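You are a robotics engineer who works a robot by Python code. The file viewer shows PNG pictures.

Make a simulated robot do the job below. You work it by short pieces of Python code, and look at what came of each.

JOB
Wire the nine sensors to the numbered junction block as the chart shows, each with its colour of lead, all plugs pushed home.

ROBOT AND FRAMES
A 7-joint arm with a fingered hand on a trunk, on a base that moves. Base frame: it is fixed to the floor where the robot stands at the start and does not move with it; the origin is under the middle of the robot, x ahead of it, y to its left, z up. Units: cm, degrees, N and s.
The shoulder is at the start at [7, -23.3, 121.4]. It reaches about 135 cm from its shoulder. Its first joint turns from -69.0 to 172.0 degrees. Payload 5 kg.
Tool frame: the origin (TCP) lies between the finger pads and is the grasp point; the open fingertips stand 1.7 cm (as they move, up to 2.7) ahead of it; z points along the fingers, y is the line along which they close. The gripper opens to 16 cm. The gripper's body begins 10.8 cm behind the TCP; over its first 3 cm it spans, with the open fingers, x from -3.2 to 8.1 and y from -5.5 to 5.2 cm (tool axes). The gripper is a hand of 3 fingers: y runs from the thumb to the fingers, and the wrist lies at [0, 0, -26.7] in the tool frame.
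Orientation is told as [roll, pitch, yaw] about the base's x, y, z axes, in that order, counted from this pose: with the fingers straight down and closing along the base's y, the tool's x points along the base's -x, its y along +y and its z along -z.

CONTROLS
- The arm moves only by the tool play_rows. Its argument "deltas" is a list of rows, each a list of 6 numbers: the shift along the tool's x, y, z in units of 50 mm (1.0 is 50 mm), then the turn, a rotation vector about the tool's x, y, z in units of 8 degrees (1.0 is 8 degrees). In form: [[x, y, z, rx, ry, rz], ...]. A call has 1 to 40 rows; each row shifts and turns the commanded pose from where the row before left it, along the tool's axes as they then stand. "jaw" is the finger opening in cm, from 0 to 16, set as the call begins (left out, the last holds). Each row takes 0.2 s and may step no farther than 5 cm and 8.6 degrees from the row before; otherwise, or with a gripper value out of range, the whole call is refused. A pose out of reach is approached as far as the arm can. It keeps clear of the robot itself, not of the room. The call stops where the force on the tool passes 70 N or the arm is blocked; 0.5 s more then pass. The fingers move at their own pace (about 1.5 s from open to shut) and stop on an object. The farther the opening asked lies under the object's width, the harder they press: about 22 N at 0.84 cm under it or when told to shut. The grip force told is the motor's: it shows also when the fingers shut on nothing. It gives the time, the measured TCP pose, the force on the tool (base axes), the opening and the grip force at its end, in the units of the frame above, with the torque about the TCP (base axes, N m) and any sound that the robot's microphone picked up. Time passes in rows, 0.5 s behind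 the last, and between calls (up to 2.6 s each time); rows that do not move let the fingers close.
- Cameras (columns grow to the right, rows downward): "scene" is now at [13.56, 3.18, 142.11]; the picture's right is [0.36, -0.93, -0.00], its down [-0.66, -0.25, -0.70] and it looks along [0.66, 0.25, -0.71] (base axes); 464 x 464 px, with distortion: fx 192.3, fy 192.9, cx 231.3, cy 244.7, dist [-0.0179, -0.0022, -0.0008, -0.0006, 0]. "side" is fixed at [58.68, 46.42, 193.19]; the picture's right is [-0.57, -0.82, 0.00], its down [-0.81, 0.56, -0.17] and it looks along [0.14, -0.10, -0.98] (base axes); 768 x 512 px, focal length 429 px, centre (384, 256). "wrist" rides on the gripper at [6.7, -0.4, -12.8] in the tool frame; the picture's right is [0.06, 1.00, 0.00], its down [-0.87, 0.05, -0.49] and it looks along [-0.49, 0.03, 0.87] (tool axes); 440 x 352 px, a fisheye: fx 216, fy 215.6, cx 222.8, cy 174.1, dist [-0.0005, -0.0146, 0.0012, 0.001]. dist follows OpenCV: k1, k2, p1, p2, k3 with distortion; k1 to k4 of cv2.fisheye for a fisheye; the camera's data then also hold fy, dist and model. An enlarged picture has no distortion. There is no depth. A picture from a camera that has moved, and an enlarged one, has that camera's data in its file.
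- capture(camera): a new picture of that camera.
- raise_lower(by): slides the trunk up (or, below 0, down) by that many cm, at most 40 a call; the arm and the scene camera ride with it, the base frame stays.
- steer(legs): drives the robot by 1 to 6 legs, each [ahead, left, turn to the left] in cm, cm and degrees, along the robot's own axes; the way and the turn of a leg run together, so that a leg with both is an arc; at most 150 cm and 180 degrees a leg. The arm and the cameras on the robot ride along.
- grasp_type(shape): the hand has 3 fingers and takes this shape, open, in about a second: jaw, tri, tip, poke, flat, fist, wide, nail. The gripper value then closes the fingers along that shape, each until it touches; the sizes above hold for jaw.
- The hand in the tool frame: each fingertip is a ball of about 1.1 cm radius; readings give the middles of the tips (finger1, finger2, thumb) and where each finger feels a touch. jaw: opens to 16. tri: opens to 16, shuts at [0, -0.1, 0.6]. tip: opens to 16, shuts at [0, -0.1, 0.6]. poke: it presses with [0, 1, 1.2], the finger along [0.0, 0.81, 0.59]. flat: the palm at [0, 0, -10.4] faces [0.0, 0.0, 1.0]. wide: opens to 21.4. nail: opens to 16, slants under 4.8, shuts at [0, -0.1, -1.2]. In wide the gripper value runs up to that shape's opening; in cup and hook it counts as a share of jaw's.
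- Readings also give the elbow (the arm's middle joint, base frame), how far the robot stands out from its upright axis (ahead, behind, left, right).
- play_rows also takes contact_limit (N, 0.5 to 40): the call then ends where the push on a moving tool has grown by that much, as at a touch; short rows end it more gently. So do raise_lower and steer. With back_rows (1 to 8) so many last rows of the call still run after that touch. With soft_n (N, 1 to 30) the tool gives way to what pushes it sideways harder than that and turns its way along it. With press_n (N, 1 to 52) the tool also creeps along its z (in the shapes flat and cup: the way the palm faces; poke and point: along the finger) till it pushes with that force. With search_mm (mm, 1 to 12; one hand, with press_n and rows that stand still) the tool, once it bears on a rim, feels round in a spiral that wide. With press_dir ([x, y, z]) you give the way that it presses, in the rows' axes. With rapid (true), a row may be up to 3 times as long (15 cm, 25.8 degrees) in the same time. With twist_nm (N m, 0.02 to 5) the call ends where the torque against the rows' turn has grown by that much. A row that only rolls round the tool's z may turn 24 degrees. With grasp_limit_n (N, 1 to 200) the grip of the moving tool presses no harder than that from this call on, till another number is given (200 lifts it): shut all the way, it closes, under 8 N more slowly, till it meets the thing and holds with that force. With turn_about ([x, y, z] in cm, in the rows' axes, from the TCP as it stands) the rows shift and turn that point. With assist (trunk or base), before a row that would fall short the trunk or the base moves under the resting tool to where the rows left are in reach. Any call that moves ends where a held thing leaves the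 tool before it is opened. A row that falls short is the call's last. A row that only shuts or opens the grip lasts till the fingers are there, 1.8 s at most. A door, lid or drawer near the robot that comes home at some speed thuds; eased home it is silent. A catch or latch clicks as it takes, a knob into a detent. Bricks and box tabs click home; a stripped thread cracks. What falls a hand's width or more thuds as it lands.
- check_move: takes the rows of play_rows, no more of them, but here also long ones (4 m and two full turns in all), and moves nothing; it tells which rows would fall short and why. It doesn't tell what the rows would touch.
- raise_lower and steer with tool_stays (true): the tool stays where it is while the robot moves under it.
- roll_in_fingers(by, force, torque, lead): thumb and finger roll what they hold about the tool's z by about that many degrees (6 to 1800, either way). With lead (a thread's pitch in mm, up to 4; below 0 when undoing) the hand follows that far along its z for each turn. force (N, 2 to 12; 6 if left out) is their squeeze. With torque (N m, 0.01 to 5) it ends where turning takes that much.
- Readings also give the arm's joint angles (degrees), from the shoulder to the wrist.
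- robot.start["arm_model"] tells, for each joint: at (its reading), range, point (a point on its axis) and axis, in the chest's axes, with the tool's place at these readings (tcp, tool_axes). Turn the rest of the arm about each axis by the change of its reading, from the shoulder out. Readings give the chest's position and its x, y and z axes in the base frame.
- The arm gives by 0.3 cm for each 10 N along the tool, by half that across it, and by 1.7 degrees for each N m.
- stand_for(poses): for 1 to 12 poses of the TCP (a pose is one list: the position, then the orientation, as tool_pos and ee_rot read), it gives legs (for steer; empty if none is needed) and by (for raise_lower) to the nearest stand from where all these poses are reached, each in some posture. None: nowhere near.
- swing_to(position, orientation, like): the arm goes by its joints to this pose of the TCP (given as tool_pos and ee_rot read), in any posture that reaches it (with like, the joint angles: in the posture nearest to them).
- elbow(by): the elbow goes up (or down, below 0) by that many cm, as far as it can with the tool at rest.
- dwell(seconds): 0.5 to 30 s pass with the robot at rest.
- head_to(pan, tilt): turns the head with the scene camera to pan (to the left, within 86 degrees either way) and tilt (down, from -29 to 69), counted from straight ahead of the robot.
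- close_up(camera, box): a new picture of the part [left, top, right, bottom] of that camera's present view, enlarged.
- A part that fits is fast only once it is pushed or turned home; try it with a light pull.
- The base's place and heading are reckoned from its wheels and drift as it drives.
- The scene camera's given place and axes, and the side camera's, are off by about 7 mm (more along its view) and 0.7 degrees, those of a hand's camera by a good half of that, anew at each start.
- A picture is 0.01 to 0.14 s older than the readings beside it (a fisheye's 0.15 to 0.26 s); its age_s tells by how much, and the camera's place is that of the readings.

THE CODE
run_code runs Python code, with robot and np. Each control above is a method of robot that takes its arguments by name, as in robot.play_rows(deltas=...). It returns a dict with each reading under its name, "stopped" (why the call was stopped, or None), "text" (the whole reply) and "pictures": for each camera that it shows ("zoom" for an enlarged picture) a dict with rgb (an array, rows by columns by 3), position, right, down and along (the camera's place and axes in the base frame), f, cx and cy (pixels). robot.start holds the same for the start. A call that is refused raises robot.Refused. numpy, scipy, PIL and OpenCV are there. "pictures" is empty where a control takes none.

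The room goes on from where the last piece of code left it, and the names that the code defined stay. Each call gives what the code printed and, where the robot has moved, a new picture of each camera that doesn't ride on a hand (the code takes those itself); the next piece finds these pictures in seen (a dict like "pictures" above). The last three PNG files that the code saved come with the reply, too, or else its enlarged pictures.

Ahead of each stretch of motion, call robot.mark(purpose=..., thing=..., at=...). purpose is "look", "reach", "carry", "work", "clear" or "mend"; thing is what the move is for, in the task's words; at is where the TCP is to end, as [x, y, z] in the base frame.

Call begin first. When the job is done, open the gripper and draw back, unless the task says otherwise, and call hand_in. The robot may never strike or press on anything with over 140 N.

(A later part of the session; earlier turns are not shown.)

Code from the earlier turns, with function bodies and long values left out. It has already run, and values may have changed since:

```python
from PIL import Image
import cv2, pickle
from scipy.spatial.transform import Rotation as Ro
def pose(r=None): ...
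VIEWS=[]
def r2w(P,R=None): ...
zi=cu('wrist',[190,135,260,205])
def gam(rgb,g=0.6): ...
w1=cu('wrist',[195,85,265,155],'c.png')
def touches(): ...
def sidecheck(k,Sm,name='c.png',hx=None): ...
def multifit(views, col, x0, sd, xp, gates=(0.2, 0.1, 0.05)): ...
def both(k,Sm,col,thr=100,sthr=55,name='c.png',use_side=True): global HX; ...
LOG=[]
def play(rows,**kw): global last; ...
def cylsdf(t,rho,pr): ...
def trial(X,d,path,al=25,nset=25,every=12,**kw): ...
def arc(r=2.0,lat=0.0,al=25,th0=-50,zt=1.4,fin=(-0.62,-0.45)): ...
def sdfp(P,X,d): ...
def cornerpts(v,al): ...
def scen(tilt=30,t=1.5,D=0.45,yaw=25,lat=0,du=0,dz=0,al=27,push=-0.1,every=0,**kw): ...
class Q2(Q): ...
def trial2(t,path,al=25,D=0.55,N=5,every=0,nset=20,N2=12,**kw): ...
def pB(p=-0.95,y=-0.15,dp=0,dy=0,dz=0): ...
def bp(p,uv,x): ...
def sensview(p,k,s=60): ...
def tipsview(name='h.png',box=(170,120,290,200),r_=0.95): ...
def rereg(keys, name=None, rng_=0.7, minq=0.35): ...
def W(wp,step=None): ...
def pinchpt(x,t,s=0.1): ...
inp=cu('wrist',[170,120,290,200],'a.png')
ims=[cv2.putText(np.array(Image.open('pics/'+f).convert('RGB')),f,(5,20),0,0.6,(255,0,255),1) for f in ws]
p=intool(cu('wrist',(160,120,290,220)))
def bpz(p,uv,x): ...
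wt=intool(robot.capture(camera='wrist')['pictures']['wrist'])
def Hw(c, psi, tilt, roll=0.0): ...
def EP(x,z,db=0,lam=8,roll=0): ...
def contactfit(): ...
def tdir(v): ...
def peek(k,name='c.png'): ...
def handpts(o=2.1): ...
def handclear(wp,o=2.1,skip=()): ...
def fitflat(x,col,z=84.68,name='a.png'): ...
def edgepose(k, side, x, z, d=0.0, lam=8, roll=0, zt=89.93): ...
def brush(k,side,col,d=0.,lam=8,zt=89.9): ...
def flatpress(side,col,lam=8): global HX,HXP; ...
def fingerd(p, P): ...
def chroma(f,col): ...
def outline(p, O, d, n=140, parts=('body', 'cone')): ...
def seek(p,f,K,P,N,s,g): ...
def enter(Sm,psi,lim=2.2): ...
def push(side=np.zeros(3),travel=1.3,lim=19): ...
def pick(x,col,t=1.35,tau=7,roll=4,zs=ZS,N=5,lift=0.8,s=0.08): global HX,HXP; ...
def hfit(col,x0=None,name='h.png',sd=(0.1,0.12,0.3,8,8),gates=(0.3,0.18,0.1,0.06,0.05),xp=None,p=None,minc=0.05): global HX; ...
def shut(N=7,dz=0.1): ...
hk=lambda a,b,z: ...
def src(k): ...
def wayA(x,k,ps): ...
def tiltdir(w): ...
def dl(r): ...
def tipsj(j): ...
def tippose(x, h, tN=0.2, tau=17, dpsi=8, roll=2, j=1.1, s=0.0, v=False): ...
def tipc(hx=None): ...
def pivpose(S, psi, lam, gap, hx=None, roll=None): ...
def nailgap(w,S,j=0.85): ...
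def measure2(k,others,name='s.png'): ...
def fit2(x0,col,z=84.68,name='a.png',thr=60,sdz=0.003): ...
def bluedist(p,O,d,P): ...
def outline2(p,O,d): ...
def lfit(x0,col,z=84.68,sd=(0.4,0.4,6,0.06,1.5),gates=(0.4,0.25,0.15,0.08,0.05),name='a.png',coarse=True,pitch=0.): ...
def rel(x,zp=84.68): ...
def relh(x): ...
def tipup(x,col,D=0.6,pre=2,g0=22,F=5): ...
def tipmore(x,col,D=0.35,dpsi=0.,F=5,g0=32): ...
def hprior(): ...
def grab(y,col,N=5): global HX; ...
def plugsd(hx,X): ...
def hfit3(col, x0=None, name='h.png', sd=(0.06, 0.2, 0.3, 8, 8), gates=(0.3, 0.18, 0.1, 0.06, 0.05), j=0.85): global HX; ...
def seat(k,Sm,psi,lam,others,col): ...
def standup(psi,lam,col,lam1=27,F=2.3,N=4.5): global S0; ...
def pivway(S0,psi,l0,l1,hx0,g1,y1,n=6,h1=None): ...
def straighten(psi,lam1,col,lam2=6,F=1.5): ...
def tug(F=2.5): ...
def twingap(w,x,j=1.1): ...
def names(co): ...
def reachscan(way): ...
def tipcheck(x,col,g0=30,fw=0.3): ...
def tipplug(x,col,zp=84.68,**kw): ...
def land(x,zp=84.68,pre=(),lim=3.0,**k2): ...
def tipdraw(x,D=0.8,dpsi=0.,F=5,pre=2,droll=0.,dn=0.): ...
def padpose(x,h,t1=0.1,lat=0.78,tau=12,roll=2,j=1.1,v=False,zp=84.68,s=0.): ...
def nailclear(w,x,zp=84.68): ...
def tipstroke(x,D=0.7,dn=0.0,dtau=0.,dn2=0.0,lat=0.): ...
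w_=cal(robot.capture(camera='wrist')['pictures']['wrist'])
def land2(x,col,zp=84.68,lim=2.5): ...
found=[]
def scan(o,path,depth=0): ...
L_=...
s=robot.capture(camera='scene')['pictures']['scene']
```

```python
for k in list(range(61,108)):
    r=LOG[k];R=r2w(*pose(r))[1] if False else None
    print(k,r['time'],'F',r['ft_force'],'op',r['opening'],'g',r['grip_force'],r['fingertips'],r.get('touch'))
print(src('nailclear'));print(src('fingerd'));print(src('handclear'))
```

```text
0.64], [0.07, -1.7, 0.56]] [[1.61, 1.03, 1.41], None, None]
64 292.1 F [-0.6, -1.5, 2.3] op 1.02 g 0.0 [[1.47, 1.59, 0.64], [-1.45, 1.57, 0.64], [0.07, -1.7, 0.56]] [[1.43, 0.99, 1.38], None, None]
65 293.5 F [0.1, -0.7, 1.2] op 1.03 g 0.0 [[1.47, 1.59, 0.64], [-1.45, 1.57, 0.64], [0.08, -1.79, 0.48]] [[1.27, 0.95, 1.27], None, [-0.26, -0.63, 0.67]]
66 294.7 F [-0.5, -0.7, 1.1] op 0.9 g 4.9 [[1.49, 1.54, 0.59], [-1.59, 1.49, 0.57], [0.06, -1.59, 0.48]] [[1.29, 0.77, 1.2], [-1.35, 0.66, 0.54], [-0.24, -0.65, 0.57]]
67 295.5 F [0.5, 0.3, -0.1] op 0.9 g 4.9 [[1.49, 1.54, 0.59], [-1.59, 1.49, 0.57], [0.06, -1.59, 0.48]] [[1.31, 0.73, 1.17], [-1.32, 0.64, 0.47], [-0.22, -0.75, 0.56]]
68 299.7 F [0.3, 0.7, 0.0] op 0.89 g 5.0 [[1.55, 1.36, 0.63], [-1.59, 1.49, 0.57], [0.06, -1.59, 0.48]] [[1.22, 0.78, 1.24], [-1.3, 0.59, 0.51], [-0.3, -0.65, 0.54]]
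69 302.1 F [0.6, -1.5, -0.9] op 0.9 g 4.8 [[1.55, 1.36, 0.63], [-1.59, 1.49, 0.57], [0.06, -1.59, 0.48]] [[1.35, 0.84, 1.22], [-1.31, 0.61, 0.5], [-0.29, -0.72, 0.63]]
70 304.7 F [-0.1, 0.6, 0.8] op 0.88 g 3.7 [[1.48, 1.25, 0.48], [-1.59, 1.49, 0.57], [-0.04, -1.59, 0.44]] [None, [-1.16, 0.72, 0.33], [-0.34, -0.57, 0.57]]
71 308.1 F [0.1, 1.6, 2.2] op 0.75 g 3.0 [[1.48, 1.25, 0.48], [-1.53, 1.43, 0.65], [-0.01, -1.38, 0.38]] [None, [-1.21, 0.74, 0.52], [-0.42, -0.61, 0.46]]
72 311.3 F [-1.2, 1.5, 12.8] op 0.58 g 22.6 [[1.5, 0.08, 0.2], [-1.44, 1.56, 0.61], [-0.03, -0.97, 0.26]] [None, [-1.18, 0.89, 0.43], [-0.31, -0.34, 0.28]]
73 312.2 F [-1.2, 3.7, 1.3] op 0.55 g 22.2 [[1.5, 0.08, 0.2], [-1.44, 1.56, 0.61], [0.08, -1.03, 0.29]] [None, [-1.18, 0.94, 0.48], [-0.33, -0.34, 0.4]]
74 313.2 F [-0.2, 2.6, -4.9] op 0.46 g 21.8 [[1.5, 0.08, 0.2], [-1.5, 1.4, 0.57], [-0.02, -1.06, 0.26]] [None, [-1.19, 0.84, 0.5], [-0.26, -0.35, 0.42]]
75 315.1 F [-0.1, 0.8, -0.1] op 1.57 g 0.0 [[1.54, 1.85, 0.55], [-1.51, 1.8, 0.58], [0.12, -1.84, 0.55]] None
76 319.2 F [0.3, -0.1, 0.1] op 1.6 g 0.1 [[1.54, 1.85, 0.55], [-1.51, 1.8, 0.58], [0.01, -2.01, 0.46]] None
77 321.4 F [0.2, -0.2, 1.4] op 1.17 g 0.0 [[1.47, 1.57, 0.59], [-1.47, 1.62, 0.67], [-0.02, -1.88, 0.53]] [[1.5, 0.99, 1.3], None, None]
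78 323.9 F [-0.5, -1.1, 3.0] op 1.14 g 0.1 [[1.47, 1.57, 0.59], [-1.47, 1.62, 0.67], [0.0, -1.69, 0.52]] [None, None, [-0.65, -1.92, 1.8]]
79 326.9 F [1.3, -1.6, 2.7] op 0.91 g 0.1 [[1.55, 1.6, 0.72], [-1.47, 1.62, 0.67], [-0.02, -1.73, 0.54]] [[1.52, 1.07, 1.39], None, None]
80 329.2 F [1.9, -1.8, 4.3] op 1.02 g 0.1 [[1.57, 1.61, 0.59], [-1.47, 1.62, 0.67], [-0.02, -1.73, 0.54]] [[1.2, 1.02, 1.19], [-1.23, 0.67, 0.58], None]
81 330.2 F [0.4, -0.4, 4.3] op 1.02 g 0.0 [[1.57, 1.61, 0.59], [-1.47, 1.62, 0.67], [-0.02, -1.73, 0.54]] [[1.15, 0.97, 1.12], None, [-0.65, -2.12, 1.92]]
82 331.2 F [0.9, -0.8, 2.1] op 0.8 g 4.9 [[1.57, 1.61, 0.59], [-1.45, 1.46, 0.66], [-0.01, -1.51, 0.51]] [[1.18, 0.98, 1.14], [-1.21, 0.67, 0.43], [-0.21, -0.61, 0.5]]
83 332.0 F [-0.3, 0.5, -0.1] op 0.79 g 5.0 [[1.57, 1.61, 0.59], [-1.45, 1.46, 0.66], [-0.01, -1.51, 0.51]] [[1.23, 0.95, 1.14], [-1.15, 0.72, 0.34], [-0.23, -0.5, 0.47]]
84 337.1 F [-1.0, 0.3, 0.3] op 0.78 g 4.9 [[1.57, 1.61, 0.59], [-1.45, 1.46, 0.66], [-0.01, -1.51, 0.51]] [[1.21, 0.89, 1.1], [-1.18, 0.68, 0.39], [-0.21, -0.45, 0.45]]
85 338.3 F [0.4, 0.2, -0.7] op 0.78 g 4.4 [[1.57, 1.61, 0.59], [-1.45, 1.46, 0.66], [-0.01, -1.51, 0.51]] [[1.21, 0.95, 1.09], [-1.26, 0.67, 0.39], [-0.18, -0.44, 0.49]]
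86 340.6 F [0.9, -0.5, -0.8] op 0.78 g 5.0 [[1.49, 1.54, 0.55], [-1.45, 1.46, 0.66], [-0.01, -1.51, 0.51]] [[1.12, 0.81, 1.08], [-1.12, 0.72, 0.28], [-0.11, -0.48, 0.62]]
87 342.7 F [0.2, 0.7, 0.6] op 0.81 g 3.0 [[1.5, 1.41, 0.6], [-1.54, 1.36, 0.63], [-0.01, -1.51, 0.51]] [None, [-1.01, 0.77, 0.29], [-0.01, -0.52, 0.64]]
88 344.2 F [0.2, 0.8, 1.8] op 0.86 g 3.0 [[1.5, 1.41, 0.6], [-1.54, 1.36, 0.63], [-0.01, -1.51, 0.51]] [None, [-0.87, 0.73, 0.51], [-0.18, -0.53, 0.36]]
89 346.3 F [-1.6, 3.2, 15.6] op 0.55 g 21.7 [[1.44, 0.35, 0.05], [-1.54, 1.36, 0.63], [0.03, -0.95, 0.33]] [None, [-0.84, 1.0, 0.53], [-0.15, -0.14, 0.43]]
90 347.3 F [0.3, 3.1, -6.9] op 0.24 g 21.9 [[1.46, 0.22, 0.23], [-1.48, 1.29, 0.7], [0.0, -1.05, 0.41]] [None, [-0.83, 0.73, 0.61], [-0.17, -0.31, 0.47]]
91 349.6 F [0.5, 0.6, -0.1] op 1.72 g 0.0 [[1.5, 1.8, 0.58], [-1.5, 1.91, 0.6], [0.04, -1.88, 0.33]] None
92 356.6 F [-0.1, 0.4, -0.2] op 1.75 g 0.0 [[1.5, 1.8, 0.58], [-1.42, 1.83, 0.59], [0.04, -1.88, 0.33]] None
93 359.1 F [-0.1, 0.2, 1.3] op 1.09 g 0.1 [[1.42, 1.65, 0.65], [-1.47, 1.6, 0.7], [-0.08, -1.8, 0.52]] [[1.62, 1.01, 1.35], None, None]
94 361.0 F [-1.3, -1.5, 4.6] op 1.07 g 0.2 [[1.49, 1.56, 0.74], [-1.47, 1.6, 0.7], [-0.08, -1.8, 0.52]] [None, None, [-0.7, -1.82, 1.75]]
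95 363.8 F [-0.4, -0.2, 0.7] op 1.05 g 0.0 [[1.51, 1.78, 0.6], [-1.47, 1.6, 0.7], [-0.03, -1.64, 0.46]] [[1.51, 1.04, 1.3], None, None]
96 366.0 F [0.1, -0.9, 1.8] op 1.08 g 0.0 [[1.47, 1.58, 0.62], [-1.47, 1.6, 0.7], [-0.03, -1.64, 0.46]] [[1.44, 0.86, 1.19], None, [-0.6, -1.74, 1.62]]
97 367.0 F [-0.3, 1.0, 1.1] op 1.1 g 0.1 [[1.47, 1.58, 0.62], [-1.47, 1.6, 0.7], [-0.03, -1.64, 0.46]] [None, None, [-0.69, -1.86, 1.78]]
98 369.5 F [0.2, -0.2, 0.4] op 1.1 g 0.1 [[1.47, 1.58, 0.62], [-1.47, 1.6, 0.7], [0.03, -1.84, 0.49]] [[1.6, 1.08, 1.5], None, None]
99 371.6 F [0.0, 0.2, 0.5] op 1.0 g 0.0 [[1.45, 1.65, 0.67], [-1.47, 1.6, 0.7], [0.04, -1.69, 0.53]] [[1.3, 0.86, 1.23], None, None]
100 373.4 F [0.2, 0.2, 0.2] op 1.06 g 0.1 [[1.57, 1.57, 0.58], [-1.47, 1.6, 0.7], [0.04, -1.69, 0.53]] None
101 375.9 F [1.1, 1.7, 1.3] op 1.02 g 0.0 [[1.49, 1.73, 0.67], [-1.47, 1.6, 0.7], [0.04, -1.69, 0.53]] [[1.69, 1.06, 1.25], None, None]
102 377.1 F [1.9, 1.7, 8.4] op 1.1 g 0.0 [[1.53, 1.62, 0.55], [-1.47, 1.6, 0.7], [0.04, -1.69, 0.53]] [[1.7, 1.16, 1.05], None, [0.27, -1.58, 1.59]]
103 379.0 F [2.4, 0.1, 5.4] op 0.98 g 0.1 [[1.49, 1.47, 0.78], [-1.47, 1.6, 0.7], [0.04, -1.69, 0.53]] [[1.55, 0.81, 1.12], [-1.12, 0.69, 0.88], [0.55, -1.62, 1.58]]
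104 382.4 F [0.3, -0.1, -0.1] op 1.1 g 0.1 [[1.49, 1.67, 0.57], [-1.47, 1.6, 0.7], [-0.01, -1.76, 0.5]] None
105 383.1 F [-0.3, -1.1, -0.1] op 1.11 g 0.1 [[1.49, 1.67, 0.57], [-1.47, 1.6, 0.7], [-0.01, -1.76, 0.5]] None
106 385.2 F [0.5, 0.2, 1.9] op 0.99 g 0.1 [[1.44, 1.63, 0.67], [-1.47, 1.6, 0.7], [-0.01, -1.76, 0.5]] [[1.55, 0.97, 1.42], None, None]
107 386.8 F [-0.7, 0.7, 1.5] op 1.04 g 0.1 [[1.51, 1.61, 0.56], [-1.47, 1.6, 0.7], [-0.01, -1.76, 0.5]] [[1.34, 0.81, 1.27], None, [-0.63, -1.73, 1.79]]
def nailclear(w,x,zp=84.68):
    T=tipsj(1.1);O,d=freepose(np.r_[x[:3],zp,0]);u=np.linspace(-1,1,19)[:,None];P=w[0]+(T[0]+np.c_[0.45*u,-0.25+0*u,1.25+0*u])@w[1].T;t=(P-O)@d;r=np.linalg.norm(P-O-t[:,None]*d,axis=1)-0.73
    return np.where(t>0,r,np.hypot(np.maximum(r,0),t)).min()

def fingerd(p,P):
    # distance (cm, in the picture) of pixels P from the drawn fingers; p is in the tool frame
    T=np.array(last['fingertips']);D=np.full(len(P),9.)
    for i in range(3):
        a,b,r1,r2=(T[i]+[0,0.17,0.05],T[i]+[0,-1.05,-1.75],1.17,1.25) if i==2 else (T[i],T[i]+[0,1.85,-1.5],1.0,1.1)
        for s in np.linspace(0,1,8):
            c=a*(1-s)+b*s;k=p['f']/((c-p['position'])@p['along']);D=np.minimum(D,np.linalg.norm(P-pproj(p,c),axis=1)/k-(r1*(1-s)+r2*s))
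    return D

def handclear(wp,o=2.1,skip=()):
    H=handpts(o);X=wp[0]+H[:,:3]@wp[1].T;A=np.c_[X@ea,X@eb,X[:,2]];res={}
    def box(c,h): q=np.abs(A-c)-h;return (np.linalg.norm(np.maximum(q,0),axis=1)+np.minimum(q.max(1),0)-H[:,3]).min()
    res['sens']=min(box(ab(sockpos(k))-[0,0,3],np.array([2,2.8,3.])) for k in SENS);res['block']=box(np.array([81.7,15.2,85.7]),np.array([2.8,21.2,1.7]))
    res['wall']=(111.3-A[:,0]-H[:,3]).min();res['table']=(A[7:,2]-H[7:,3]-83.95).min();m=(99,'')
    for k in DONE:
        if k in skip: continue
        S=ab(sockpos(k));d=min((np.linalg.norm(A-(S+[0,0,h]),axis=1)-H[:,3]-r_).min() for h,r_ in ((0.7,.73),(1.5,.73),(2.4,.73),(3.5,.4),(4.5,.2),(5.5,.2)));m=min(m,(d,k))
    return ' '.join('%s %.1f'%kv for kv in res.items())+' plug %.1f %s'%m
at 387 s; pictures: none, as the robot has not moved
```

```python
import time
def _cr(a,b): return np.stack([a[...,1]*b[...,2]-a[...,2]*b[...,1],a[...,2]*b[...,0]-a[...,0]*b[...,2],a[...,0]*b[...,1]-a[...,1]*b[...,0]],-1)
def _dot(a,b): return np.einsum('...i,...i->...',a,b)
DEFP=dict(t1=0.0,lat=0.,yaw=0.,rho=14.,jaw=2.0,N=3.,draw=0.8,mu=0.55,mut=0.33,tors=0.3,kc=1.0,pre=0.,cone=1.,pin=0.65,lim=4.,vclose=2.,fwd=0.2,rise=1.5,trise=1.2,N2=2.,rf=0.97,rt=1.1,rho2=0.,tau=0.,vclose0=0.,kp=55.)
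def flipsim(sets,T=4.2,dt=5e-4,rec=0.2):
    B=len(sets);p={k:np.array([s.get(k,v) for s in sets],float) for k,v in DEFP.items()};Z=np.array([0,0,1.]);m=3e-4;I=m*1.6
    c=np.tile([-1.5,0,0.73],(B,1));d=np.tile([1.,0,0],(B,1));u=np.tile([0,0,1.],(B,1));v=np.zeros((B,3));w=np.zeros((B,3))
    def handR(rho): # tool y backward, x to the right, z down; rho: finger side down
        R=np.array([[0,-1,0],[-1,0,0],[0,0,-1.]]);return Ro.from_euler('z',p['yaw'],degrees=True).as_matrix()@Ro.from_euler('x',p['tau'],degrees=True).as_matrix()@Ro.from_euler('y',-rho,degrees=True).as_matrix()@R
    # spheres: thumb,f1,f2, link balls, thumbnail points
    own=np.array([0,1,2,0,1,2,0,0,0]);off=np.array([[0,0,0],[0,0,0],[0,0,0],[0,-.5,-.85],[0,.7,-.57],[0,.7,-.57],[-.5,-.12,1.2],[0,-.12,1.2],[.5,-.12,1.2]])
    rad=np.stack([p['rt'],p['rf'],p['rf'],p['rt'],p['rf'],p['rf']]+[0.08+0*p['rt']]*3,1);S=9
    mu=np.concatenate([np.tile(np.c_[np.tile(p['mu'][:,None],6),0.15+np.zeros((B,3))],3),np.tile(p['mut'][:,None],3)],1);C=3*S+3
    kk=np.concatenate([np.tile(np.c_[np.tile(p['kp'][:,None],6),150+np.zeros((B,3))],3),200+np.zeros((B,3))],1);tor=np.concatenate([np.tile(np.c_[np.tile(p['tors'][:,None],6),np.zeros((B,3))],3),0.03+np.zeros((B,3))],1)
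    br=np.zeros((B,C,3));bt=np.zeros((B,C));q=np.tile(p['jaw'][:,None]/2,3);R=handR(p['rho'])
    def tips(q): return np.stack([np.c_[0*q[:,0],-1.18-q[:,0],0.53+0*q[:,0]],np.c_[1.5+0*q[:,0],1.06+q[:,1],0.59+0*q[:,0]],np.c_[-1.5+0*q[:,0],1.06+q[:,2],0.59+0*q[:,0]]],1)
    ref=tips(q)[:,0].copy();A0=np.c_[-p['t1'],-p['lat'],0.73+np.sqrt((0.73+np.sqrt(p['rt']**2-np.minimum(p['t1'],0)**2))**2-p['lat']**2)];dz=np.zeros(B);Fh=np.zeros((B,3));Xo=None;out=[];Ftab=np.zeros(B);Fg=np.zeros((B,3));t0,t1_=0.5,1.7;t2=t1_+0.3;defl=np.zeros((B,3))
    for it in range(int(T/dt)):
        t=it*dt;s1=np.clip((t-t0)/(t1_-t0),0,1);s2=np.clip((t-t2-0.25)/p['trise'],0,1);s3=np.clip((t-t2-0.25)/0.3,0,1)
        Nn=np.where(t<t2,p['N'],p['N2']);on=(t<t2)|((p['N2']>0)&(s2<1));dz+=on*dt*(0.2 if t>t0 else 0.6)*(Fh[:,2]+Ftab-Nn)
        if it%20==0: R=handR(p['rho']+p['rho2']*s2)
        if t>t2:
            g=np.c_[Fg[:,0],2*Fg[:,1],2*Fg[:,2]];q=np.maximum(q-dt*p['vclose'][:,None]/2*np.clip((p['lim'][:,None]-g)/1.0,-0.3,1),-0.5)
        defl+=dt/0.03*((Fh+Ftab[:,None]*Z)/np.array([66,66,33.])-defl)
        A=A0+defl+np.c_[p['draw']*s1+p['fwd']*s3,0*dz,dz+p['rise']*s2+np.clip((t-t2-0.35-p['trise'])*2,0,1)]
        X=A[:,None]+np.einsum('bij,bsj->bsi',R,tips(q)[:,own]+off-ref[:,None]);V=0*X if Xo is None or it%20==0 else (X-Xo)/dt;Xo=X
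        nz=(X[:,1:3]+np.einsum('bij,j->bi',R,np.array([0,-0.22,1.25]))[:,None])[...,2];Ftab=(np.maximum(-nz,0)*100).sum(1)
        O=c+1.5*d;Y=X-O[:,None];tt=-_dot(Y,d[:,None]);Yr=Y+tt[...,None]*d[:,None];rr=np.sqrt(_dot(Yr,Yr))+1e-9;er=Yr/rr[...,None]
        ta=np.clip(tt,0,3);ra=np.minimum(rr,0.73);sc=np.clip(((tt-3)*1+(rr-0.7)*-0.45)/1.2025,0,1);tb=3+sc;rb=0.7-0.45*sc;tc_=np.clip(tt,-p['pin'][:,None],0)
        tn=np.concatenate([ta,tb,tc_],1);rn=np.concatenate([ra,rb,0*ra],1);T3=np.tile(tt,3);R3=np.tile(rr,3);E3=np.tile(er,(1,3,1));dist=np.hypot(T3-tn,R3-rn)+1e-9
        n=-((R3-rn)[...,None]*E3-(T3-tn)[...,None]*d[:,None])/dist[...,None];pen=np.tile(rad,3)-dist;pen[:,2*S:]+=0.25;pen[:,S:2*S]-=9*(1-p['cone'][:,None])+9*(sc<=0)
        Pc=np.tile(X,(1,3,1))+n*(np.tile(rad,3)-pen/2)[...,None]
        dn=-Z+d[:,2:3]*d;dn/=np.linalg.norm(dn,axis=1)[:,None]+1e-9;Pt=np.stack([O+0.73*dn,O-3*d+0.73*dn,O+p['pin'][:,None]*d-0.25*Z],1)
        Pc=np.concatenate([Pc,Pt],1);n=np.concatenate([n,np.tile(Z,(B,3,1))],1);pen=np.concatenate([pen,-Pt[...,2]],1);r=Pc-c[:,None]
        vr=v[:,None]+_cr(w[:,None],r)-np.concatenate([np.tile(V,(1,3,1)),np.zeros((B,3,3))],1);vn=_dot(vr,n);fn=np.maximum(kk*pen-0.08*vn,0)*(pen>0)
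        br+=vr*dt*kk[...,None];br-=_dot(br,n)[...,None]*n;bl=np.sqrt(_dot(br,br))+1e-12;bt+=_dot(w[:,None],n)*dt*kk*0.3
        k_=1/np.maximum(1,np.hypot(bl/(mu*fn+1e-9),bt/(tor*fn+1e-9)*(tor>0)));br*=k_[...,None];bt*=k_*(tor>0)
        F=fn[...,None]*n-br;M=(_cr(r,F)-bt[...,None]*n).sum(1);Fs=F[:,:3*S].reshape(B,3,S,3).sum(1);Fh=-Fs.sum(1)
        Fg=np.stack([np.abs(_dot(Fs[:,own==i].sum(1),R[:,:,1])) for i in range(3)],1)
        Ft=F.sum(1)-0.1*Z;fc=-0.03*Z-0.01*p['kc'][:,None]*(O-4*d-[-4,0,0.73]);Ft+=fc;d0=np.c_[np.cos(np.radians(p['pre'])),np.sin(np.radians(p['pre'])),0*dz]
        M+=_cr(-2.5*d,fc)+p['kc'][:,None]*(_cr(d,d0)+0.5*d*_dot(_cr(u,Z+0*u),d)[:,None])
        v+=dt*(Ft-0.01*v)/m;w+=dt*(M-0.015*w)/I;c+=dt*v;d+=dt*_cr(w,d);u+=dt*_cr(w,u);d/=np.linalg.norm(d,axis=1)[:,None];u-=_dot(u,d)[:,None]*d;u/=np.linalg.norm(u,axis=1)[:,None]
        if it%int(rec/dt)==0 or it==int(T/dt)-1:
            e2=np.cross(d,[0,1.,0]);e2/=np.linalg.norm(e2,axis=1)[:,None]
            out.append(np.c_[t+0*dz,np.degrees(np.arctan2(-d[:,2],d[:,0])),np.degrees(np.arcsin(d[:,1])),tt[:,0],tt[:,1:3].mean(1),_dot(Y[:,1:3].mean(1),e2),Fh[:,2],Ftab,Fg[:,0],q[:,0]+q[:,1:].mean(1),Pt[:,2,2],O[:,0],X[:,0,2]])
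    return np.array(out)
t_=time.time();o=flipsim([{},dict(tors=0.),dict(N2=0.)]);print(time.time()-t_)
np.set_printoptions(linewidth=200,suppress=True,precision=2)
print('t pitch yaw t_th t_f off_f Fz Ftab grip jaw pinz Ox thz');print(o[:,0]);print(o[:,1]);print(o[:,2])
```

```text
16.81455969810486
t pitch yaw t_th t_f off_f Fz Ftab grip jaw pinz Ox thz
[[ 0.   -0.    0.   -0.    4.1   0.75  0.05  0.    0.01  2.    0.48  0.    2.56]
 [ 0.2   0.23  0.    0.01  4.1   0.68  2.62  0.    0.8   2.    0.46  0.    2.5 ]
 [ 0.4   0.26  0.    0.01  4.1   0.67  2.94  0.    0.89  2.    0.46  0.    2.49]
 [ 0.6   2.21  0.    0.03  4.09  0.54  2.96  0.    0.55  2.    0.44  0.03  2.49]
 [ 0.8   7.11  0.    0.11  4.05  0.19  2.93  0.    0.56  2.    0.38  0.09  2.49]
 [ 1.   12.01  0.    0.2   3.98 -0.13  2.86  0.    0.57  2.    0.31  0.15  2.48]
 [ 1.2  16.89  0.    0.28  3.89 -0.45  2.77  0.    0.57  2.    0.25  0.21  2.47]
 [ 1.4  21.75  0.    0.36  3.77 -0.74  2.67  0.    0.57  2.    0.17  0.27  2.46]
 [ 1.6  26.58  0.    0.44  3.62 -1.01  2.56  0.    0.57  2.    0.1   0.33  2.44]
 [ 1.8  27.49  0.    0.41  3.55 -1.06  2.51  0.    0.62  2.    0.08  0.34  2.41]
 [ 2.   27.57  0.    0.41  3.54 -1.07  2.75  0.    0.73  2.    0.08  0.34  2.4 ]
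 [ 2.2  21.81  0.    0.34  3.42 -0.53  3.29  0.    2.49  1.6   0.17  0.27  2.42]
 [ 2.4  26.24  0.    0.69  3.34 -0.54  1.8   0.    2.98  1.28  0.11  0.38  2.55]
 [ 2.6  31.48  0.    1.1   3.3  -0.55  0.99  0.    3.48  0.95  0.03  0.5   2.7 ]
 [ 2.8  35.15  0.    1.36  3.28 -0.54  0.33  0.    3.76  0.76 -0.    0.52  2.85]
 [ 3.   38.31  0.    1.56  3.27 -0.54  0.1   0.    3.76  0.63 -0.    0.5   3.01]
 [ 3.2  41.25  0.    1.73  3.26 -0.54 -0.08  0.    3.82  0.53  0.    0.46  3.16]
 [ 3.4  41.6   0.    1.76  3.27 -0.53 -0.07  0.    3.99  0.51  0.14  0.45  3.31]
 [ 3.6  41.7   0.    1.78  3.27 -0.53  0.04  0.    4.01  0.5   0.27  0.45  3.45]
 [ 3.8  41.58  0.    1.8   3.29 -0.51  0.04  0.    4.01  0.48  0.65  0.45  3.85]
 [ 4.   41.46  0.    1.82  3.3  -0.49  0.03  0.    4.01  0.46  1.04  0.46  4.25]
 [ 4.2  41.44  0.    1.82  3.31 -0.49 -0.17  0.    3.97  0.46  1.13  0.46  4.34]]
[[ 0.   -0.    0.   -0.    4.1   0.75  0.05  0.    0.01  2.    0.48  0.    2.56]
 [ 0.2   0.23  0.    0.01  4.1   0.68  2.62  0.    0.8   2.    0.46  0.    2.5 ]
 [ 0.4   0.26  0.    0.01  4.1   0.67  2.94  0.    0.89  2.    0.46  0.    2.49]
 [ 0.6   2.21  0.    0.03  4.09  0.54  2.96  0.    0.55  2.    0.44  0.03  2.49]
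 [ 0.8   7.11  0.    0.11  4.05  0.19  2.93  0.    0.56  2.    0.38  0.09  2.49]
 [ 1.   12.01  0.    0.2   3.98 -0.13  2.86  0.    0.57  2.    0.31  0.15  2.48]
 [ 1.2  16.89  0.    0.28  3.89 -0.45  2.77  0.    0.57  2.    0.25  0.21  2.47]
 [ 1.4  21.75  0.    0.36  3.77 -0.74  2.67  0.    0.57  2.    0.17  0.27  2.46]
 [ 1.6  26.58  0.    0.44  3.62 -1.01  2.56  0.    0.57  2.    0.1   0.33  2.44]
 [ 1.8  27.49  0.    0.41  3.55 -1.06  2.51  0.    0.62  2.    0.08  0.34  2.41]
 [ 2.   27.57  0.    0.41  3.54 -1.07  2.75  0.    0.73  2.    0.08  0.34  2.4 ]
 [ 2.2  21.81  0.    0.34  3.42 -0.53  3.29  0.    2.49  1.6   0.17  0.27  2.42]
 [ 2.4  26.69  0.    0.73  3.35 -0.55  2.16  0.    2.8   1.27  0.1   0.4   2.56]
 [ 2.6  32.8   0.    1.2   3.31 -0.56  1.6   0.    3.48  0.91  0.    0.53  2.75]
 [ 2.8  36.32  0.    1.44  3.3  -0.56  0.73  0.    3.88  0.74 -0.    0.55  2.91]
 [ 3.   40.06  0.    1.66  3.28 -0.57  0.52  0.    3.88  0.6  -0.    0.53  3.09]
 [ 3.2  43.75  0.    1.85  3.26 -0.58  0.33  0.    3.87  0.5  -0.    0.49  3.26]
 [ 3.4  47.4   0.    2.03  3.25 -0.59  0.15  0.    3.86  0.41 -0.    0.41  3.42]
 [ 3.6  50.49  0.    2.17  3.23 -0.6   0.09  0.    3.66  0.35 -0.    0.33  3.55]
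 [ 3.8  52.44  0.    2.28  3.24 -0.59  0.01  0.    4.02  0.3   0.29  0.27  3.94]
 [ 4.   52.11  0.    2.29  3.26 -0.57  0.01  0.    4.02  0.29  0.69  0.28  4.34]
 [ 4.2  52.01  0.    2.29  3.26 -0.57 -0.17  0.    3.97  0.29  0.78  0.28  4.44]]
[[ 0.   -0.    0.   -0.    4.1   0.75  0.05  0.    0.01  2.    0.48  0.    2.56]
 [ 0.2   0.23  0.    0.01  4.1   0.68  2.62  0.    0.8   2.    0.46  0.    2.5 ]
 [ 0.4   0.26  0.    0.01  4.1   0.67  2.94  0.    0.89  2.    0.46  0.    2.49]
 [ 0.6   2.21  0.    0.03  4.09  0.54  2.96  0.    0.55  2.    0.44  0.03  2.49]
 [ 0.8   7.11  0.    0.11  4.05  0.19  2.93  0.    0.56  2.    0.38  0.09  2.49]
 [ 1.   12.01  0.    0.2   3.98 -0.13  2.86  0.    0.57  2.    0.31  0.15  2.48]
 [ 1.2  16.89  0.    0.28  3.89 -0.45  2.77  0.    0.57  2.    0.25  0.21  2.47]
 [ 1.4  21.75  0.    0.36  3.77 -0.74  2.67  0.    0.57  2.    0.17  0.27  2.46]
 [ 1.6  26.58  0.    0.44  3.62 -1.01  2.56  0.    0.57  2.    0.1   0.33  2.44]
 [ 1.8  27.49  0.    0.41  3.55 -1.06  2.51  0.    0.62  2.    0.08  0.34  2.41]
 [ 2.   27.57  0.    0.41  3.54 -1.07  2.75  0.    0.73  2.    0.08  0.34  2.4 ]
 [ 2.2  21.83  0.    0.33  3.41 -0.55  4.26  0.    2.65  1.6   0.16  0.27  2.4 ]
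 [ 2.4  25.44  0.    0.58  3.32 -0.56  2.04  0.    3.07  1.36  0.12  0.36  2.5 ]
 [ 2.6  31.08  0.    1.03  3.28 -0.56  1.    0.    3.34  1.    0.03  0.49  2.67]
 [ 2.8  35.98  0.    1.38  3.26 -0.56  0.29  0.    3.62  0.76 -0.    0.5   2.87]
 [ 3.   40.54  0.    1.65  3.24 -0.56 -0.02  0.    3.62  0.58 -0.    0.45  3.09]
 [ 3.2  41.86  0.    1.74  3.24 -0.55 -0.03  0.    3.99  0.52  0.17  0.43  3.33]
 [ 3.4  41.8   0.    1.76  3.25 -0.54 -0.04  0.    4.    0.51  0.41  0.43  3.58]
 [ 3.6  41.82  0.    1.77  3.26 -0.53  0.04  0.    4.02  0.5   0.56  0.43  3.74]
 [ 3.8  41.68  0.    1.79  3.27 -0.52  0.04  0.    4.01  0.49  0.95  0.44  4.14]
 [ 4.   41.56  0.    1.81  3.29 -0.5   0.03  0.    4.01  0.47  1.33  0.45  4.53]
 [ 4.2  41.54  0.    1.81  3.29 -0.5  -0.17  0.    3.97  0.46  1.43  0.44  4.63]]
at 387 s; pictures: none, as the robot has not moved
```

```python
DEFP.update(rho=16.,jaw=1.8,draw=0.95,N2=0.,fwd=0.15)
var=[{}]+[{k:v} for k,vs in dict(t1=[-0.45,-0.3,-0.15,0.15,0.3,0.45],lat=[0.15,0.3,0.45],yaw=[4,8,12],mu=[0.42,0.8,1.1],mut=[0.2,0.5,0.9],tors=[0,0.1,0.6],kc=[0.3,3,6],pre=[15,30],cone=[0],pin=[0.9],rho=[8,12,19],jaw=[1.3,1.55,2.2,2.6],vclose=[0.7,8],draw=[0.6,0.75,1.2,1.5],fwd=[-0.2,0,0.4],rise=[0.5,1.0,2.2],N=[1.5,5],lim=[2.5,6],N2=[2,4],rho2=[-10,-20],tau=[5,10],rt=[1.0,1.2],rf=[0.92,1.05],trise=[0.5]).items() for v in vs]
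t_=time.time();o=flipsim(var);print(time.time()-t_)
print('after draw: pitch yaw t_th t_f off | end: pitch yaw t_th t_f off grip jaw pinz | maxFz maxTab')
for i,s in enumerate(var): print('%-16s'%str(s),o[10,i,1:6],o[-1,i,[1,2,3,4,5,8,9,10]],o[:,i,6].max().round(1),o[:,i,7].max().round(1))
```

```text
33.22360134124756
after draw: pitch yaw t_th t_f off | end: pitch yaw t_th t_f off grip jaw pinz | maxFz maxTab
{}               [27.59  0.    0.24  3.12 -1.04] [47.02  0.    1.25  2.39 -0.61  3.97  0.4   1.71] 3.6 0.0
{'t1': -0.45}    [-0.02  0.   -0.49  3.38  0.53] [-0.01  0.    0.8   1.97  3.31  0.   -1.    0.48] 3.2 0.0
{'t1': -0.3}     [ 3.8   0.   -0.28  3.5   0.32] [-0.01  0.    1.15  2.33  3.33  0.   -1.    0.48] 3.2 0.0
{'t1': -0.15}    [23.35  0.   -0.09  2.99 -0.79] [47.75  0.    1.1   2.21 -0.62  3.97  0.39  1.78] 2.9 2.4
{'t1': 0.15}     [26.03  0.    0.34  3.3  -0.96] [45.93  0.    1.66  2.85 -0.6   3.97  0.41  1.51] 3.3 0.0
{'t1': 0.3}      [24.07  0.    0.41  3.47 -0.86] [40.22  0.    1.79  3.25 -0.52  3.97  0.48  1.52] 3.6 0.0
{'t1': 0.45}     [23.2   0.    0.44  3.53 -0.81] [39.44  0.    1.9   3.35 -0.45  3.97  0.41  1.46] 3.7 0.0
{'lat': 0.15}    [27.56  1.65  0.26  3.15 -1.05] [47.4   3.45  1.28  2.4  -0.62  3.97  0.39  1.7 ] 3.6 0.0
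{'lat': 0.3}     [26.04  4.39  0.37  3.32 -0.99] [48.34  7.08  1.68  2.74 -0.61  3.97  0.36  1.48] 3.6 0.0
{'lat': 0.45}    [18.47 12.71  0.3   3.51 -0.67] [43.48 25.15  2.1   3.2  -0.48  3.97  0.26  1.44] 3.8 0.1
{'yaw': 4}       [27.26  0.67  0.35  3.24 -1.02] [46.87  2.84  1.35  2.51 -0.61  3.97  0.4   1.68] 3.6 0.0
{'yaw': 8}       [27.15  6.2   0.34  3.25 -1.  ] [47.65  7.57  1.35  2.49 -0.61  3.97  0.4   1.68] 3.8 0.0
{'yaw': 12}      [19.73 15.19  0.47  3.73 -0.6 ] [-0.01 -0.89  1.5   2.65  3.4   0.   -1.    0.48] 10.9 0.0
{'mu': 0.42}     [25.72  0.    0.15  3.12 -0.95] [49.66  0.    1.27  2.28 -0.61  3.97  0.34  1.67] 3.2 0.0
{'mu': 0.8}      [32.93  0.    0.51  3.11 -1.29] [42.37  0.    1.3   2.7  -0.62  3.97  0.53  1.75] 4.4 0.0
{'mu': 1.1}      [33.24  0.    0.53  3.12 -1.31] [38.09  0.    1.12  2.8  -0.63  3.97  0.7   1.91] 4.3 0.0
{'mut': 0.2}     [27.59  0.    0.24  3.12 -1.04] [47.27  0.    1.2   2.33 -0.62  3.97  0.4   1.74] 3.5 0.0
{'mut': 0.5}     [27.59  0.    0.24  3.12 -1.04] [46.73  0.    1.42  2.58 -0.61  3.97  0.41  1.61] 3.3 0.0
{'mut': 0.9}     [27.59  0.    0.24  3.12 -1.04] [46.38  0.    1.51  2.68 -0.61  3.97  0.41  1.56] 3.3 0.0
{'tors': 0}      [27.59  0.    0.24  3.12 -1.04] [55.24  0.    1.64  2.4  -0.65  3.97  0.29  1.41] 3.6 0.0
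{'tors': 0.1}    [27.59  0.    0.24  3.12 -1.04] [51.49  0.    1.21  2.13 -0.6   3.97  0.29  1.73] 3.6 0.0
{'tors': 0.6}    [27.59  0.    0.24  3.12 -1.04] [43.73  0.    1.15  2.47 -0.63  3.97  0.5   1.8 ] 3.6 0.0
{'kc': 0.3}      [32.87  0.    0.49  3.1  -1.29] [49.7   0.    1.44  2.45 -0.61  3.98  0.34  1.61] 4.4 0.0
{'kc': 3}        [18.16  0.    0.11  3.42 -0.53] [34.37  0.    1.57  3.34 -0.46  3.95  0.6   1.67] 3.2 0.0
{'kc': 6}        [11.96  0.    0.02  3.56 -0.16] [-0.01  0.    0.96  2.14  3.34  0.   -1.    0.48] 3.4 0.0
{'pre': 15}      [29.1   4.64  0.31  3.11 -1.12] [47.34  1.29  1.23  2.36 -0.62  3.97  0.4   1.73] 3.3 0.0
{'pre': 30}      [26.66  6.21  0.42  3.33 -1.  ] [47.43  3.25  1.41  2.53 -0.61  3.97  0.39  1.67] 3.6 0.0
{'cone': 0}      [27.59  0.    0.24  3.12 -1.04] [47.02  0.    1.25  2.39 -0.61  3.97  0.4   1.71] 3.6 0.0
{'pin': 0.9}     [26.17  0.    0.18  3.14 -0.97] [45.45  0.    1.34  2.56 -0.6   3.97  0.42  1.5 ] 3.4 0.0
{'rho': 8}       [27.59  0.    0.24  3.49 -0.61] [47.28  0.    1.89  3.35 -0.45  3.98  0.42  1.34] 3.2 0.0
{'rho': 12}      [27.59  0.    0.24  3.31 -0.83] [49.26  0.    1.65  2.88 -0.6   3.97  0.43  1.49] 3.0 0.0
{'rho': 19}      [18.02  0.    0.13  3.32 -0.66] [42.88  0.    1.69  2.88 -0.6   3.96  0.41  1.53] 3.0 2.9
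{'jaw': 1.3}     [ 2.17  0.   -0.02  3.33  0.62] [-0.01  0.    0.59  1.77  3.46  0.   -1.    0.48] 4.1 0.0
{'jaw': 1.55}    [7.75 0.   0.09 3.54 0.2 ] [-0.01  0.    1.35  2.52  3.42  0.   -1.    0.48] 3.7 0.0
{'jaw': 2.2}     [-0.01  0.   -0.74  3.51  0.4 ] [-0.01  0.    1.09  2.26  3.25  0.   -1.    0.48] 3.0 2.8
{'jaw': 2.6}     [-0.    0.   -0.88  3.75  0.4 ] [-0.    0.    0.8   1.97  3.3   0.   -1.    0.48] 1.5 3.0
{'vclose': 0.7}  [27.59  0.    0.24  3.12 -1.04] [47.81  0.    1.7   2.83 -0.67  3.96  0.45  1.38] 3.2 0.0
{'vclose': 8}    [27.59  0.    0.24  3.12 -1.04] [45.56  0.    1.    2.21 -0.59  3.97  0.41  1.93] 3.0 0.0
{'draw': 0.6}    [21.79  0.    0.36  3.51 -0.74] [39.38  0.    1.88  3.34 -0.46  3.97  0.42  1.45] 3.7 0.0
{'draw': 0.75}   [27.22  0.    0.45  3.35 -1.03] [45.37  0.    1.71  2.93 -0.6   3.97  0.42  1.5 ] 3.9 0.0
{'draw': 1.2}    [23.37  0.   -0.09  3.   -0.79] [47.73  0.    1.1   2.21 -0.62  3.97  0.39  1.78] 3.0 2.3
{'draw': 1.5}    [23.35  0.   -0.1   2.98 -0.79] [47.73  0.    1.09  2.2  -0.62  3.97  0.39  1.78] 2.9 2.7
{'fwd': -0.2}    [27.59  0.    0.24  3.12 -1.04] [47.18  0.    1.25  2.39 -0.62  3.97  0.4   1.71] 3.6 0.0
{'fwd': 0}       [27.59  0.    0.24  3.12 -1.04] [47.09  0.    1.25  2.39 -0.61  3.97  0.4   1.71] 3.6 0.0
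{'fwd': 0.4}     [27.59  0.    0.24  3.12 -1.04] [47.4   0.    1.2   2.32 -0.62  3.97  0.4   1.74] 3.6 0.0
{'rise': 0.5}    [27.59  0.    0.24  3.12 -1.04] [45.96  0.    1.04  2.24 -0.63  3.97  0.44  0.92] 3.6 0.0
{'rise': 1.0}    [27.59  0.    0.24  3.12 -1.04] [46.56  0.    1.12  2.29 -0.62  3.97  0.42  1.32] 3.6 0.0
{'rise': 2.2}    [27.59  0.    0.24  3.12 -1.04] [48.32  0.    1.44  2.52 -0.61  3.97  0.37  2.26] 3.6 0.0
{'N': 1.5}       [14.07  0.    0.07  3.54 -0.27] [-0.01  0.    1.4   2.58  3.41  0.   -1.    0.48] 3.1 0.0
{'N': 5}         [32.41  0.    0.45  3.08 -1.31] [46.66  0.    1.34  2.5  -0.61  3.97  0.41  1.59] 6.5 0.0
{'lim': 2.5}     [27.59  0.    0.24  3.12 -1.04] [44.28  0.    1.32  2.65 -0.66  2.47  0.55  1.69] 3.2 0.0
{'lim': 6}       [27.59  0.    0.24  3.12 -1.04] [49.56  0.    1.31  2.29 -0.56  5.97  0.25  1.66] 3.6 0.0
{'N2': 2}        [27.59  0.    0.24  3.12 -1.04] [46.8   0.    1.22  2.38 -0.62  3.97  0.41  1.35] 3.0 0.0
{'N2': 4}        [27.59  0.    0.24  3.12 -1.04] [46.45  0.    1.08  2.27 -0.63  3.97  0.43  1.01] 3.9 0.0
{'rho2': -10}    [27.59  0.    0.24  3.12 -1.04] [45.07  0.    1.41  3.01 -0.32  3.98  0.39  1.72] 3.6 0.0
{'rho2': -20}    [27.59  0.    0.24  3.12 -1.04] [-0.01  0.    1.03  2.27  4.15  0.   -1.    0.48] 3.6 0.0
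{'tau': 5}       [21.36 -1.35  0.12  3.3  -0.68] [45.98 -0.06  1.67  2.86 -0.6   3.97  0.41  1.51] 3.0 2.1
{'tau': 10}      [13.36 -2.77  0.17  3.68 -0.2 ] [-0.01  0.75  1.46  2.64  3.42  0.   -1.    0.48] 3.3 2.3
{'rt': 1.0}      [20.57  0.    0.01  3.22 -0.73] [46.69  0.    1.28  2.39 -0.62  3.97  0.3   1.69] 3.0 2.7
{'rt': 1.2}      [27.85  0.    0.3   3.18 -0.96] [47.63  0.    1.34  2.5  -0.61  3.97  0.5   1.71] 3.3 0.0
{'rf': 0.92}     [27.59  0.    0.24  3.12 -1.04] [45.98  0.    1.35  2.48 -0.47  3.97  0.26  1.62] 3.9 0.0
{'rf': 1.05}     [ 9.44  0.    0.11  3.74 -0.  ] [-0.01  0.    1.58  2.75  3.38  0.   -1.    0.48] 3.7 0.0
{'trise': 0.5}   [27.59  0.    0.24  3.12 -1.04] [48.79  0.    1.49  2.56 -0.65  3.97  0.4   1.52] 3.6 0.0
at 387 s; pictures: none, as the robot has not moved
```

```python
def unc(n,seed=0):
    g=np.random.default_rng(seed);U=g.uniform
    return [dict(mu=U(.45,.9),mut=U(.25,.5),tors=U(.1,.5),kc=U(.4,2.5),pre=U(-20,20),cone=g.integers(2),pin=U(.6,.9),rt=U(1.05,1.17),rf=U(.93,1.03),dt1=U(-.12,.12),lat=U(-.15,.15),yaw=U(-4,4),vclose=np.exp(U(0,2))) for _ in range(n)]
def trial(designs,n=16,seed=0,T=4.2):
    us=unc(n,seed);sets=[dict(u,**dict(d,t1=d.get('t1',0.05)+u['dt1'])) for d in designs for u in us];t_=time.time();o=flipsim(sets,T=T);o=o.reshape(len(o),len(designs),n,-1)
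    for i,d in enumerate(designs):
        e=o[-1,i];ok=e[:,8]>1.5;a=o[10,i];print(d,'ok',ok.sum(),'drawpitch',np.percentile(a[:,1],[0,25,50]).round(),'t_f',np.percentile(e[ok,4],[0,50,100]).round(2) if ok.any() else '','t_th',np.percentile(e[ok,3],[0,50,100]).round(2) if ok.any() else '','pitch',np.percentile(e[ok,1],[0,50,100]).round() if ok.any() else '','tab',(o[:11,i,:,7].max(0)>0.3).sum())
    print(time.time()-t_);return o
DEFP.update(N=5.,rise=1.0,trise=1.0)
o=trial([dict(jaw=2.0,rho=13,draw=0.95,fwd=0.25),dict(jaw=2.3,rho=12,draw=0.95,fwd=0.35),dict(jaw=2.3,rho=12,draw=1.05,fwd=0.35,rho2=5),dict(jaw=2.3,rho=9,draw=0.95,fwd=0.35,rho2=8),dict(jaw=2.6,rho=11,draw=1.0,fwd=0.5,rho2=5),dict(jaw=2.15,rho=11,draw=1.0,fwd=0.3,rho2=5)])
```

```text
{'jaw': 2.0, 'rho': 13, 'draw': 0.95, 'fwd': 0.25} ok 14 drawpitch [22. 29. 29.] t_f [2.23 2.76 3.29] t_th [1.02 1.32 2.19] pitch [35. 45. 59.] tab 0
{'jaw': 2.3, 'rho': 12, 'draw': 0.95, 'fwd': 0.35} ok 11 drawpitch [26. 29. 29.] t_f [2.3  3.14 3.42] t_th [1.2  1.39 2.21] pitch [33. 45. 54.] tab 0
{'jaw': 2.3, 'rho': 12, 'draw': 1.05, 'fwd': 0.35, 'rho2': 5} ok 14 drawpitch [26. 29. 30.] t_f [1.82 2.21 3.15] t_th [0.85 1.08 1.64] pitch [33. 47. 53.] tab 1
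{'jaw': 2.3, 'rho': 9, 'draw': 0.95, 'fwd': 0.35, 'rho2': 8} ok 14 drawpitch [26. 29. 29.] t_f [2.1  2.84 3.17] t_th [1.12 1.51 2.06] pitch [35. 44. 52.] tab 0
{'jaw': 2.6, 'rho': 11, 'draw': 1.0, 'fwd': 0.5, 'rho2': 5} ok 15 drawpitch [26. 29. 30.] t_f [1.91 3.02 3.48] t_th [0.93 1.33 2.15] pitch [23. 41. 51.] tab 0
{'jaw': 2.15, 'rho': 11, 'draw': 1.0, 'fwd': 0.3, 'rho2': 5} ok 14 drawpitch [26. 29. 30.] t_f [1.93 2.48 3.19] t_th [0.95 1.26 1.78] pitch [33. 47. 54.] tab 0
41.804731369018555
at 387 s; pictures: none, as the robot has not moved
```

```python
for k in range(1,62):
    r=LOG[k];print(k,r['time'],'dt %.1f'%(r['time']-LOG[k-1]['time']),'op',r['opening'],'g',r['grip_force'],(r['stopped'] or '')[:25],end=' | ')
print()
us=unc(16)
for i in range(6):
    for j in range(16):
        if o[-1,i,j,8]<1.5: print(i,{k:round(float(v),2) for k,v in us[j].items()},o[10,i,j,1:6])
```

```text
1 149.7 dt 2.1 op 2.09 g 0.1 stopped in row 5: the for | 2 150.9 dt 1.2 op 2.09 g 0.2  | 3 154.7 dt 3.8 op 2.49 g 0.1  | 4 158.6 dt 3.9 op 2.11 g 0.0  | 5 160.8 dt 2.2 op 2.12 g 0.1 stopped in row 7: the for | 6 162.3 dt 1.5 op 2.14 g 0.1 stopped in row 5: the for | 7 163.6 dt 1.3 op 0.37 g 5.0  | 8 164.4 dt 0.8 op 0.31 g 5.5  | 9 167.3 dt 2.9 op 0.19 g 3.0  | 10 169.2 dt 1.9 op 0.05 g 5.4  | 11 170.6 dt 1.4 op 0.05 g 3.2  | 12 171.9 dt 1.3 op 0.51 g 0.0  | 13 173.3 dt 1.4 op 0.36 g 0.0 stopped in row 4: the for | 14 174.0 dt 0.7 op 0.23 g 5.1  | 15 176.3 dt 2.3 op 0.28 g 5.1  | 16 179.0 dt 2.7 op 0.29 g 4.3 stopped in row 11: the fo | 17 180.9 dt 1.9 op 0.19 g 13.8 stopped in row 7: the for | 18 188.2 dt 7.3 op 0.13 g 22.0  | 19 189.4 dt 1.2 op 0.07 g 21.9  | 20 190.1 dt 0.7 op 0.05 g 22.2  | 21 192.3 dt 2.2 op 2.07 g 0.0  | 22 197.4 dt 5.1 op 2.07 g 0.0  | 23 200.1 dt 2.7 op 2.13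 g 0.0 stopped in row 8: the for | 24 201.5 dt 1.4 op 0.5 g 4.0  | 25 202.3 dt 0.8 op 0.48 g 4.8  | 26 206.3 dt 4.0 op 0.48 g 5.1  | 27 208.6 dt 2.3 op 0.46 g 2.8  | 28 209.9 dt 1.3 op 0.53 g 2.1  | 29 214.6 dt 4.7 op 0.53 g 4.9  | 30 217.0 dt 2.4 op 0.53 g 5.3 stopped in row 9: the for | 31 219.1 dt 2.1 op 0.34 g 21.8  | 32 220.1 dt 1.0 op 0.13 g 21.8  | 33 222.4 dt 2.3 op 1.44 g 0.1  | 34 226.5 dt 4.1 op 1.42 g 0.0  | 35 229.3 dt 2.8 op 1.5 g 0.1 stopped in row 9: the for | 36 230.2 dt 0.9 op 0.45 g 5.1  | 37 230.9 dt 0.7 op 0.41 g 4.5  | 38 233.3 dt 2.4 op 0.03 g 4.5 stopped in row 10: the he | 39 235.7 dt 2.4 op 2.09 g 0.1  | 40 238.2 dt 2.5 op 2.15 g 0.1 stopped in row 9: the for | 41 240.2 dt 2.0 op 2.16 g 0.0  | 42 241.8 dt 1.6 op 2.14 g 0.0 stopped in row 6: the for | 43 243.1 dt 1.3 op 0.65 g 5.4  | 44 243.8 dt 0.7 op 0.58 g 7.8  | 45 247.5 dt 3.7 op 0.51 g 4.6  | 46 249.6 dt 2.1 op 0.02 g 7.1 stopped in row 9: the hel | 47 253.2 dt 3.6 op 2.32 g 0.0  | 48 255.7 dt 2.5 op 2.34 g 0.1 stopped in row 8: the for | 49 257.6 dt 1.9 op 2.35 g 0.1  | 50 260.6 dt 3.0 op 2.35 g 0.1  | 51 263.7 dt 3.1 op 1.57 g 0.0  | 52 266.0 dt 2.3 op 1.64 g 0.0 stopped in row 8: the for | 53 267.1 dt 1.1 op 0.34 g 5.2  | 54 269.8 dt 2.7 op 0.34 g 4.6  | 55 274.3 dt 4.5 op 0.3 g 5.1  | 56 276.2 dt 1.9 op 0.31 g 2.1  | 57 278.1 dt 1.9 op 0.26 g 0.7 stopped in row 6: the for | 58 279.7 dt 1.6 op 0.28 g 1.2  | 59 280.6 dt 0.9 op 0.24 g 7.1  | 60 281.5 dt 0.9 op 0.14 g 3.8  | 61 283.9 dt 2.4 op 0.82 g 0.0  | 
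0 {'mu': 0.5, 'mut': 0.43, 'tors': 0.47, 'kc': 2.43, 'pre': -19.41, 'cone': 1.0, 'pin': 0.86, 'rt': 1.17, 'rf': 1.03, 'dt1': -0.08, 'lat': 0.14, 'yaw': 3.12, 'vclose': 5.18} [22.07  1.95  0.32  3.76 -0.67]
0 {'mu': 0.89, 'mut': 0.44, 'tors': 0.22, 'kc': 0.97, 'pre': 14.52, 'cone': 1.0, 'pin': 0.86, 'rt': 1.11, 'rf': 0.96, 'dt1': 0.12, 'lat': -0.06, 'yaw': -2.54, 'vclose': 5.81} [27.17  0.58  0.43  3.62 -1.01]
1 {'mu': 0.71, 'mut': 0.32, 'tors': 0.37, 'kc': 0.82, 'pre': 17.68, 'cone': 0.0, 'pin': 0.71, 'rt': 1.06, 'rf': 0.99, 'dt1': 0.1, 'lat': -0.02, 'yaw': 3.64, 'vclose': 2.72} [30.85  0.72  0.54  3.82 -1.41]
1 {'mu': 0.5, 'mut': 0.43, 'tors': 0.47, 'kc': 2.43, 'pre': -19.41, 'cone': 1.0, 'pin': 0.86, 'rt': 1.17, 'rf': 1.03, 'dt1': -0.08, 'lat': 0.14, 'yaw': 3.12, 'vclose': 5.18} [25.63 -3.39  0.33  3.86 -1.  ]
1 {'mu': 0.67, 'mut': 0.31, 'tors': 0.42, 'kc': 2.34, 'pre': -9.35, 'cone': 0.0, 'pin': 0.73, 'rt': 1.16, 'rf': 0.93, 'dt1': 0.06, 'lat': 0.03, 'yaw': -3.77, 'vclose': 4.21} [29.6  -1.96  0.48  3.84 -1.24]
1 {'mu': 0.46, 'mut': 0.44, 'tors': 0.31, 'kc': 2.35, 'pre': -17.36, 'cone': 1.0, 'pin': 0.85, 'rt': 1.06, 'rf': 0.96, 'dt1': -0.02, 'lat': 0.14, 'yaw': 0.5, 'vclose': 1.68} [26.93 -7.64  0.2   3.65 -1.2 ]
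1 {'mu': 0.89, 'mut': 0.44, 'tors': 0.22, 'kc': 0.97, 'pre': 14.52, 'cone': 1.0, 'pin': 0.86, 'rt': 1.11, 'rf': 0.96, 'dt1': 0.12, 'lat': -0.06, 'yaw': -2.54, 'vclose': 5.81} [27.17  0.58  0.43  3.9  -1.14]
2 {'mu': 0.89, 'mut': 0.44, 'tors': 0.22, 'kc': 0.97, 'pre': 14.52, 'cone': 1.0, 'pin': 0.86, 'rt': 1.11, 'rf': 0.96, 'dt1': 0.12, 'lat': -0.06, 'yaw': -2.54, 'vclose': 5.81} [27.29  0.69  0.32  3.79 -1.14]
2 {'mu': 0.82, 'mut': 0.42, 'tors': 0.48, 'kc': 2.34, 'pre': 9.93, 'cone': 1.0, 'pin': 0.67, 'rt': 1.07, 'rf': 1.0, 'dt1': 0.05, 'lat': -0.1, 'yaw': -0.84, 'vclose': 6.18} [31.76  0.86  0.45  3.68 -1.46]
3 {'mu': 0.5, 'mut': 0.43, 'tors': 0.47, 'kc': 2.43, 'pre': -19.41, 'cone': 1.0, 'pin': 0.86, 'rt': 1.17, 'rf': 1.03, 'dt1': -0.08, 'lat': 0.14, 'yaw': 3.12, 'vclose': 5.18} [26.48 -2.02  0.33  3.98 -0.87]
3 {'mu': 0.67, 'mut': 0.31, 'tors': 0.42, 'kc': 2.34, 'pre': -9.35, 'cone': 0.0, 'pin': 0.73, 'rt': 1.16, 'rf': 0.93, 'dt1': 0.06, 'lat': 0.03, 'yaw': -3.77, 'vclose': 4.21} [29.6  -1.96  0.48  3.99 -1.06]
4 {'mu': 0.8, 'mut': 0.31, 'tors': 0.45, 'kc': 0.52, 'pre': -6.56, 'cone': 1.0, 'pin': 0.74, 'rt': 1.15, 'rf': 0.95, 'dt1': -0.11, 'lat': -0.03, 'yaw': -2.41, 'vclose': 1.2} [30.85 -0.27  0.29  3.85 -1.46]
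5 {'mu': 0.5, 'mut': 0.43, 'tors': 0.47, 'kc': 2.43, 'pre': -19.41, 'cone': 1.0, 'pin': 0.86, 'rt': 1.17, 'rf': 1.03, 'dt1': -0.08, 'lat': 0.14, 'yaw': 3.12, 'vclose': 5.18} [26.01 -0.93  0.37  3.83 -0.87]
5 {'mu': 0.89, 'mut': 0.44, 'tors': 0.22, 'kc': 0.97, 'pre': 14.52, 'cone': 1.0, 'pin': 0.86, 'rt': 1.11, 'rf': 0.96, 'dt1': 0.12, 'lat': -0.06, 'yaw': -2.54, 'vclose': 5.81} [27.23  0.63  0.37  3.78 -0.99]
at 387 s; pictures: none, as the robot has not moved
```

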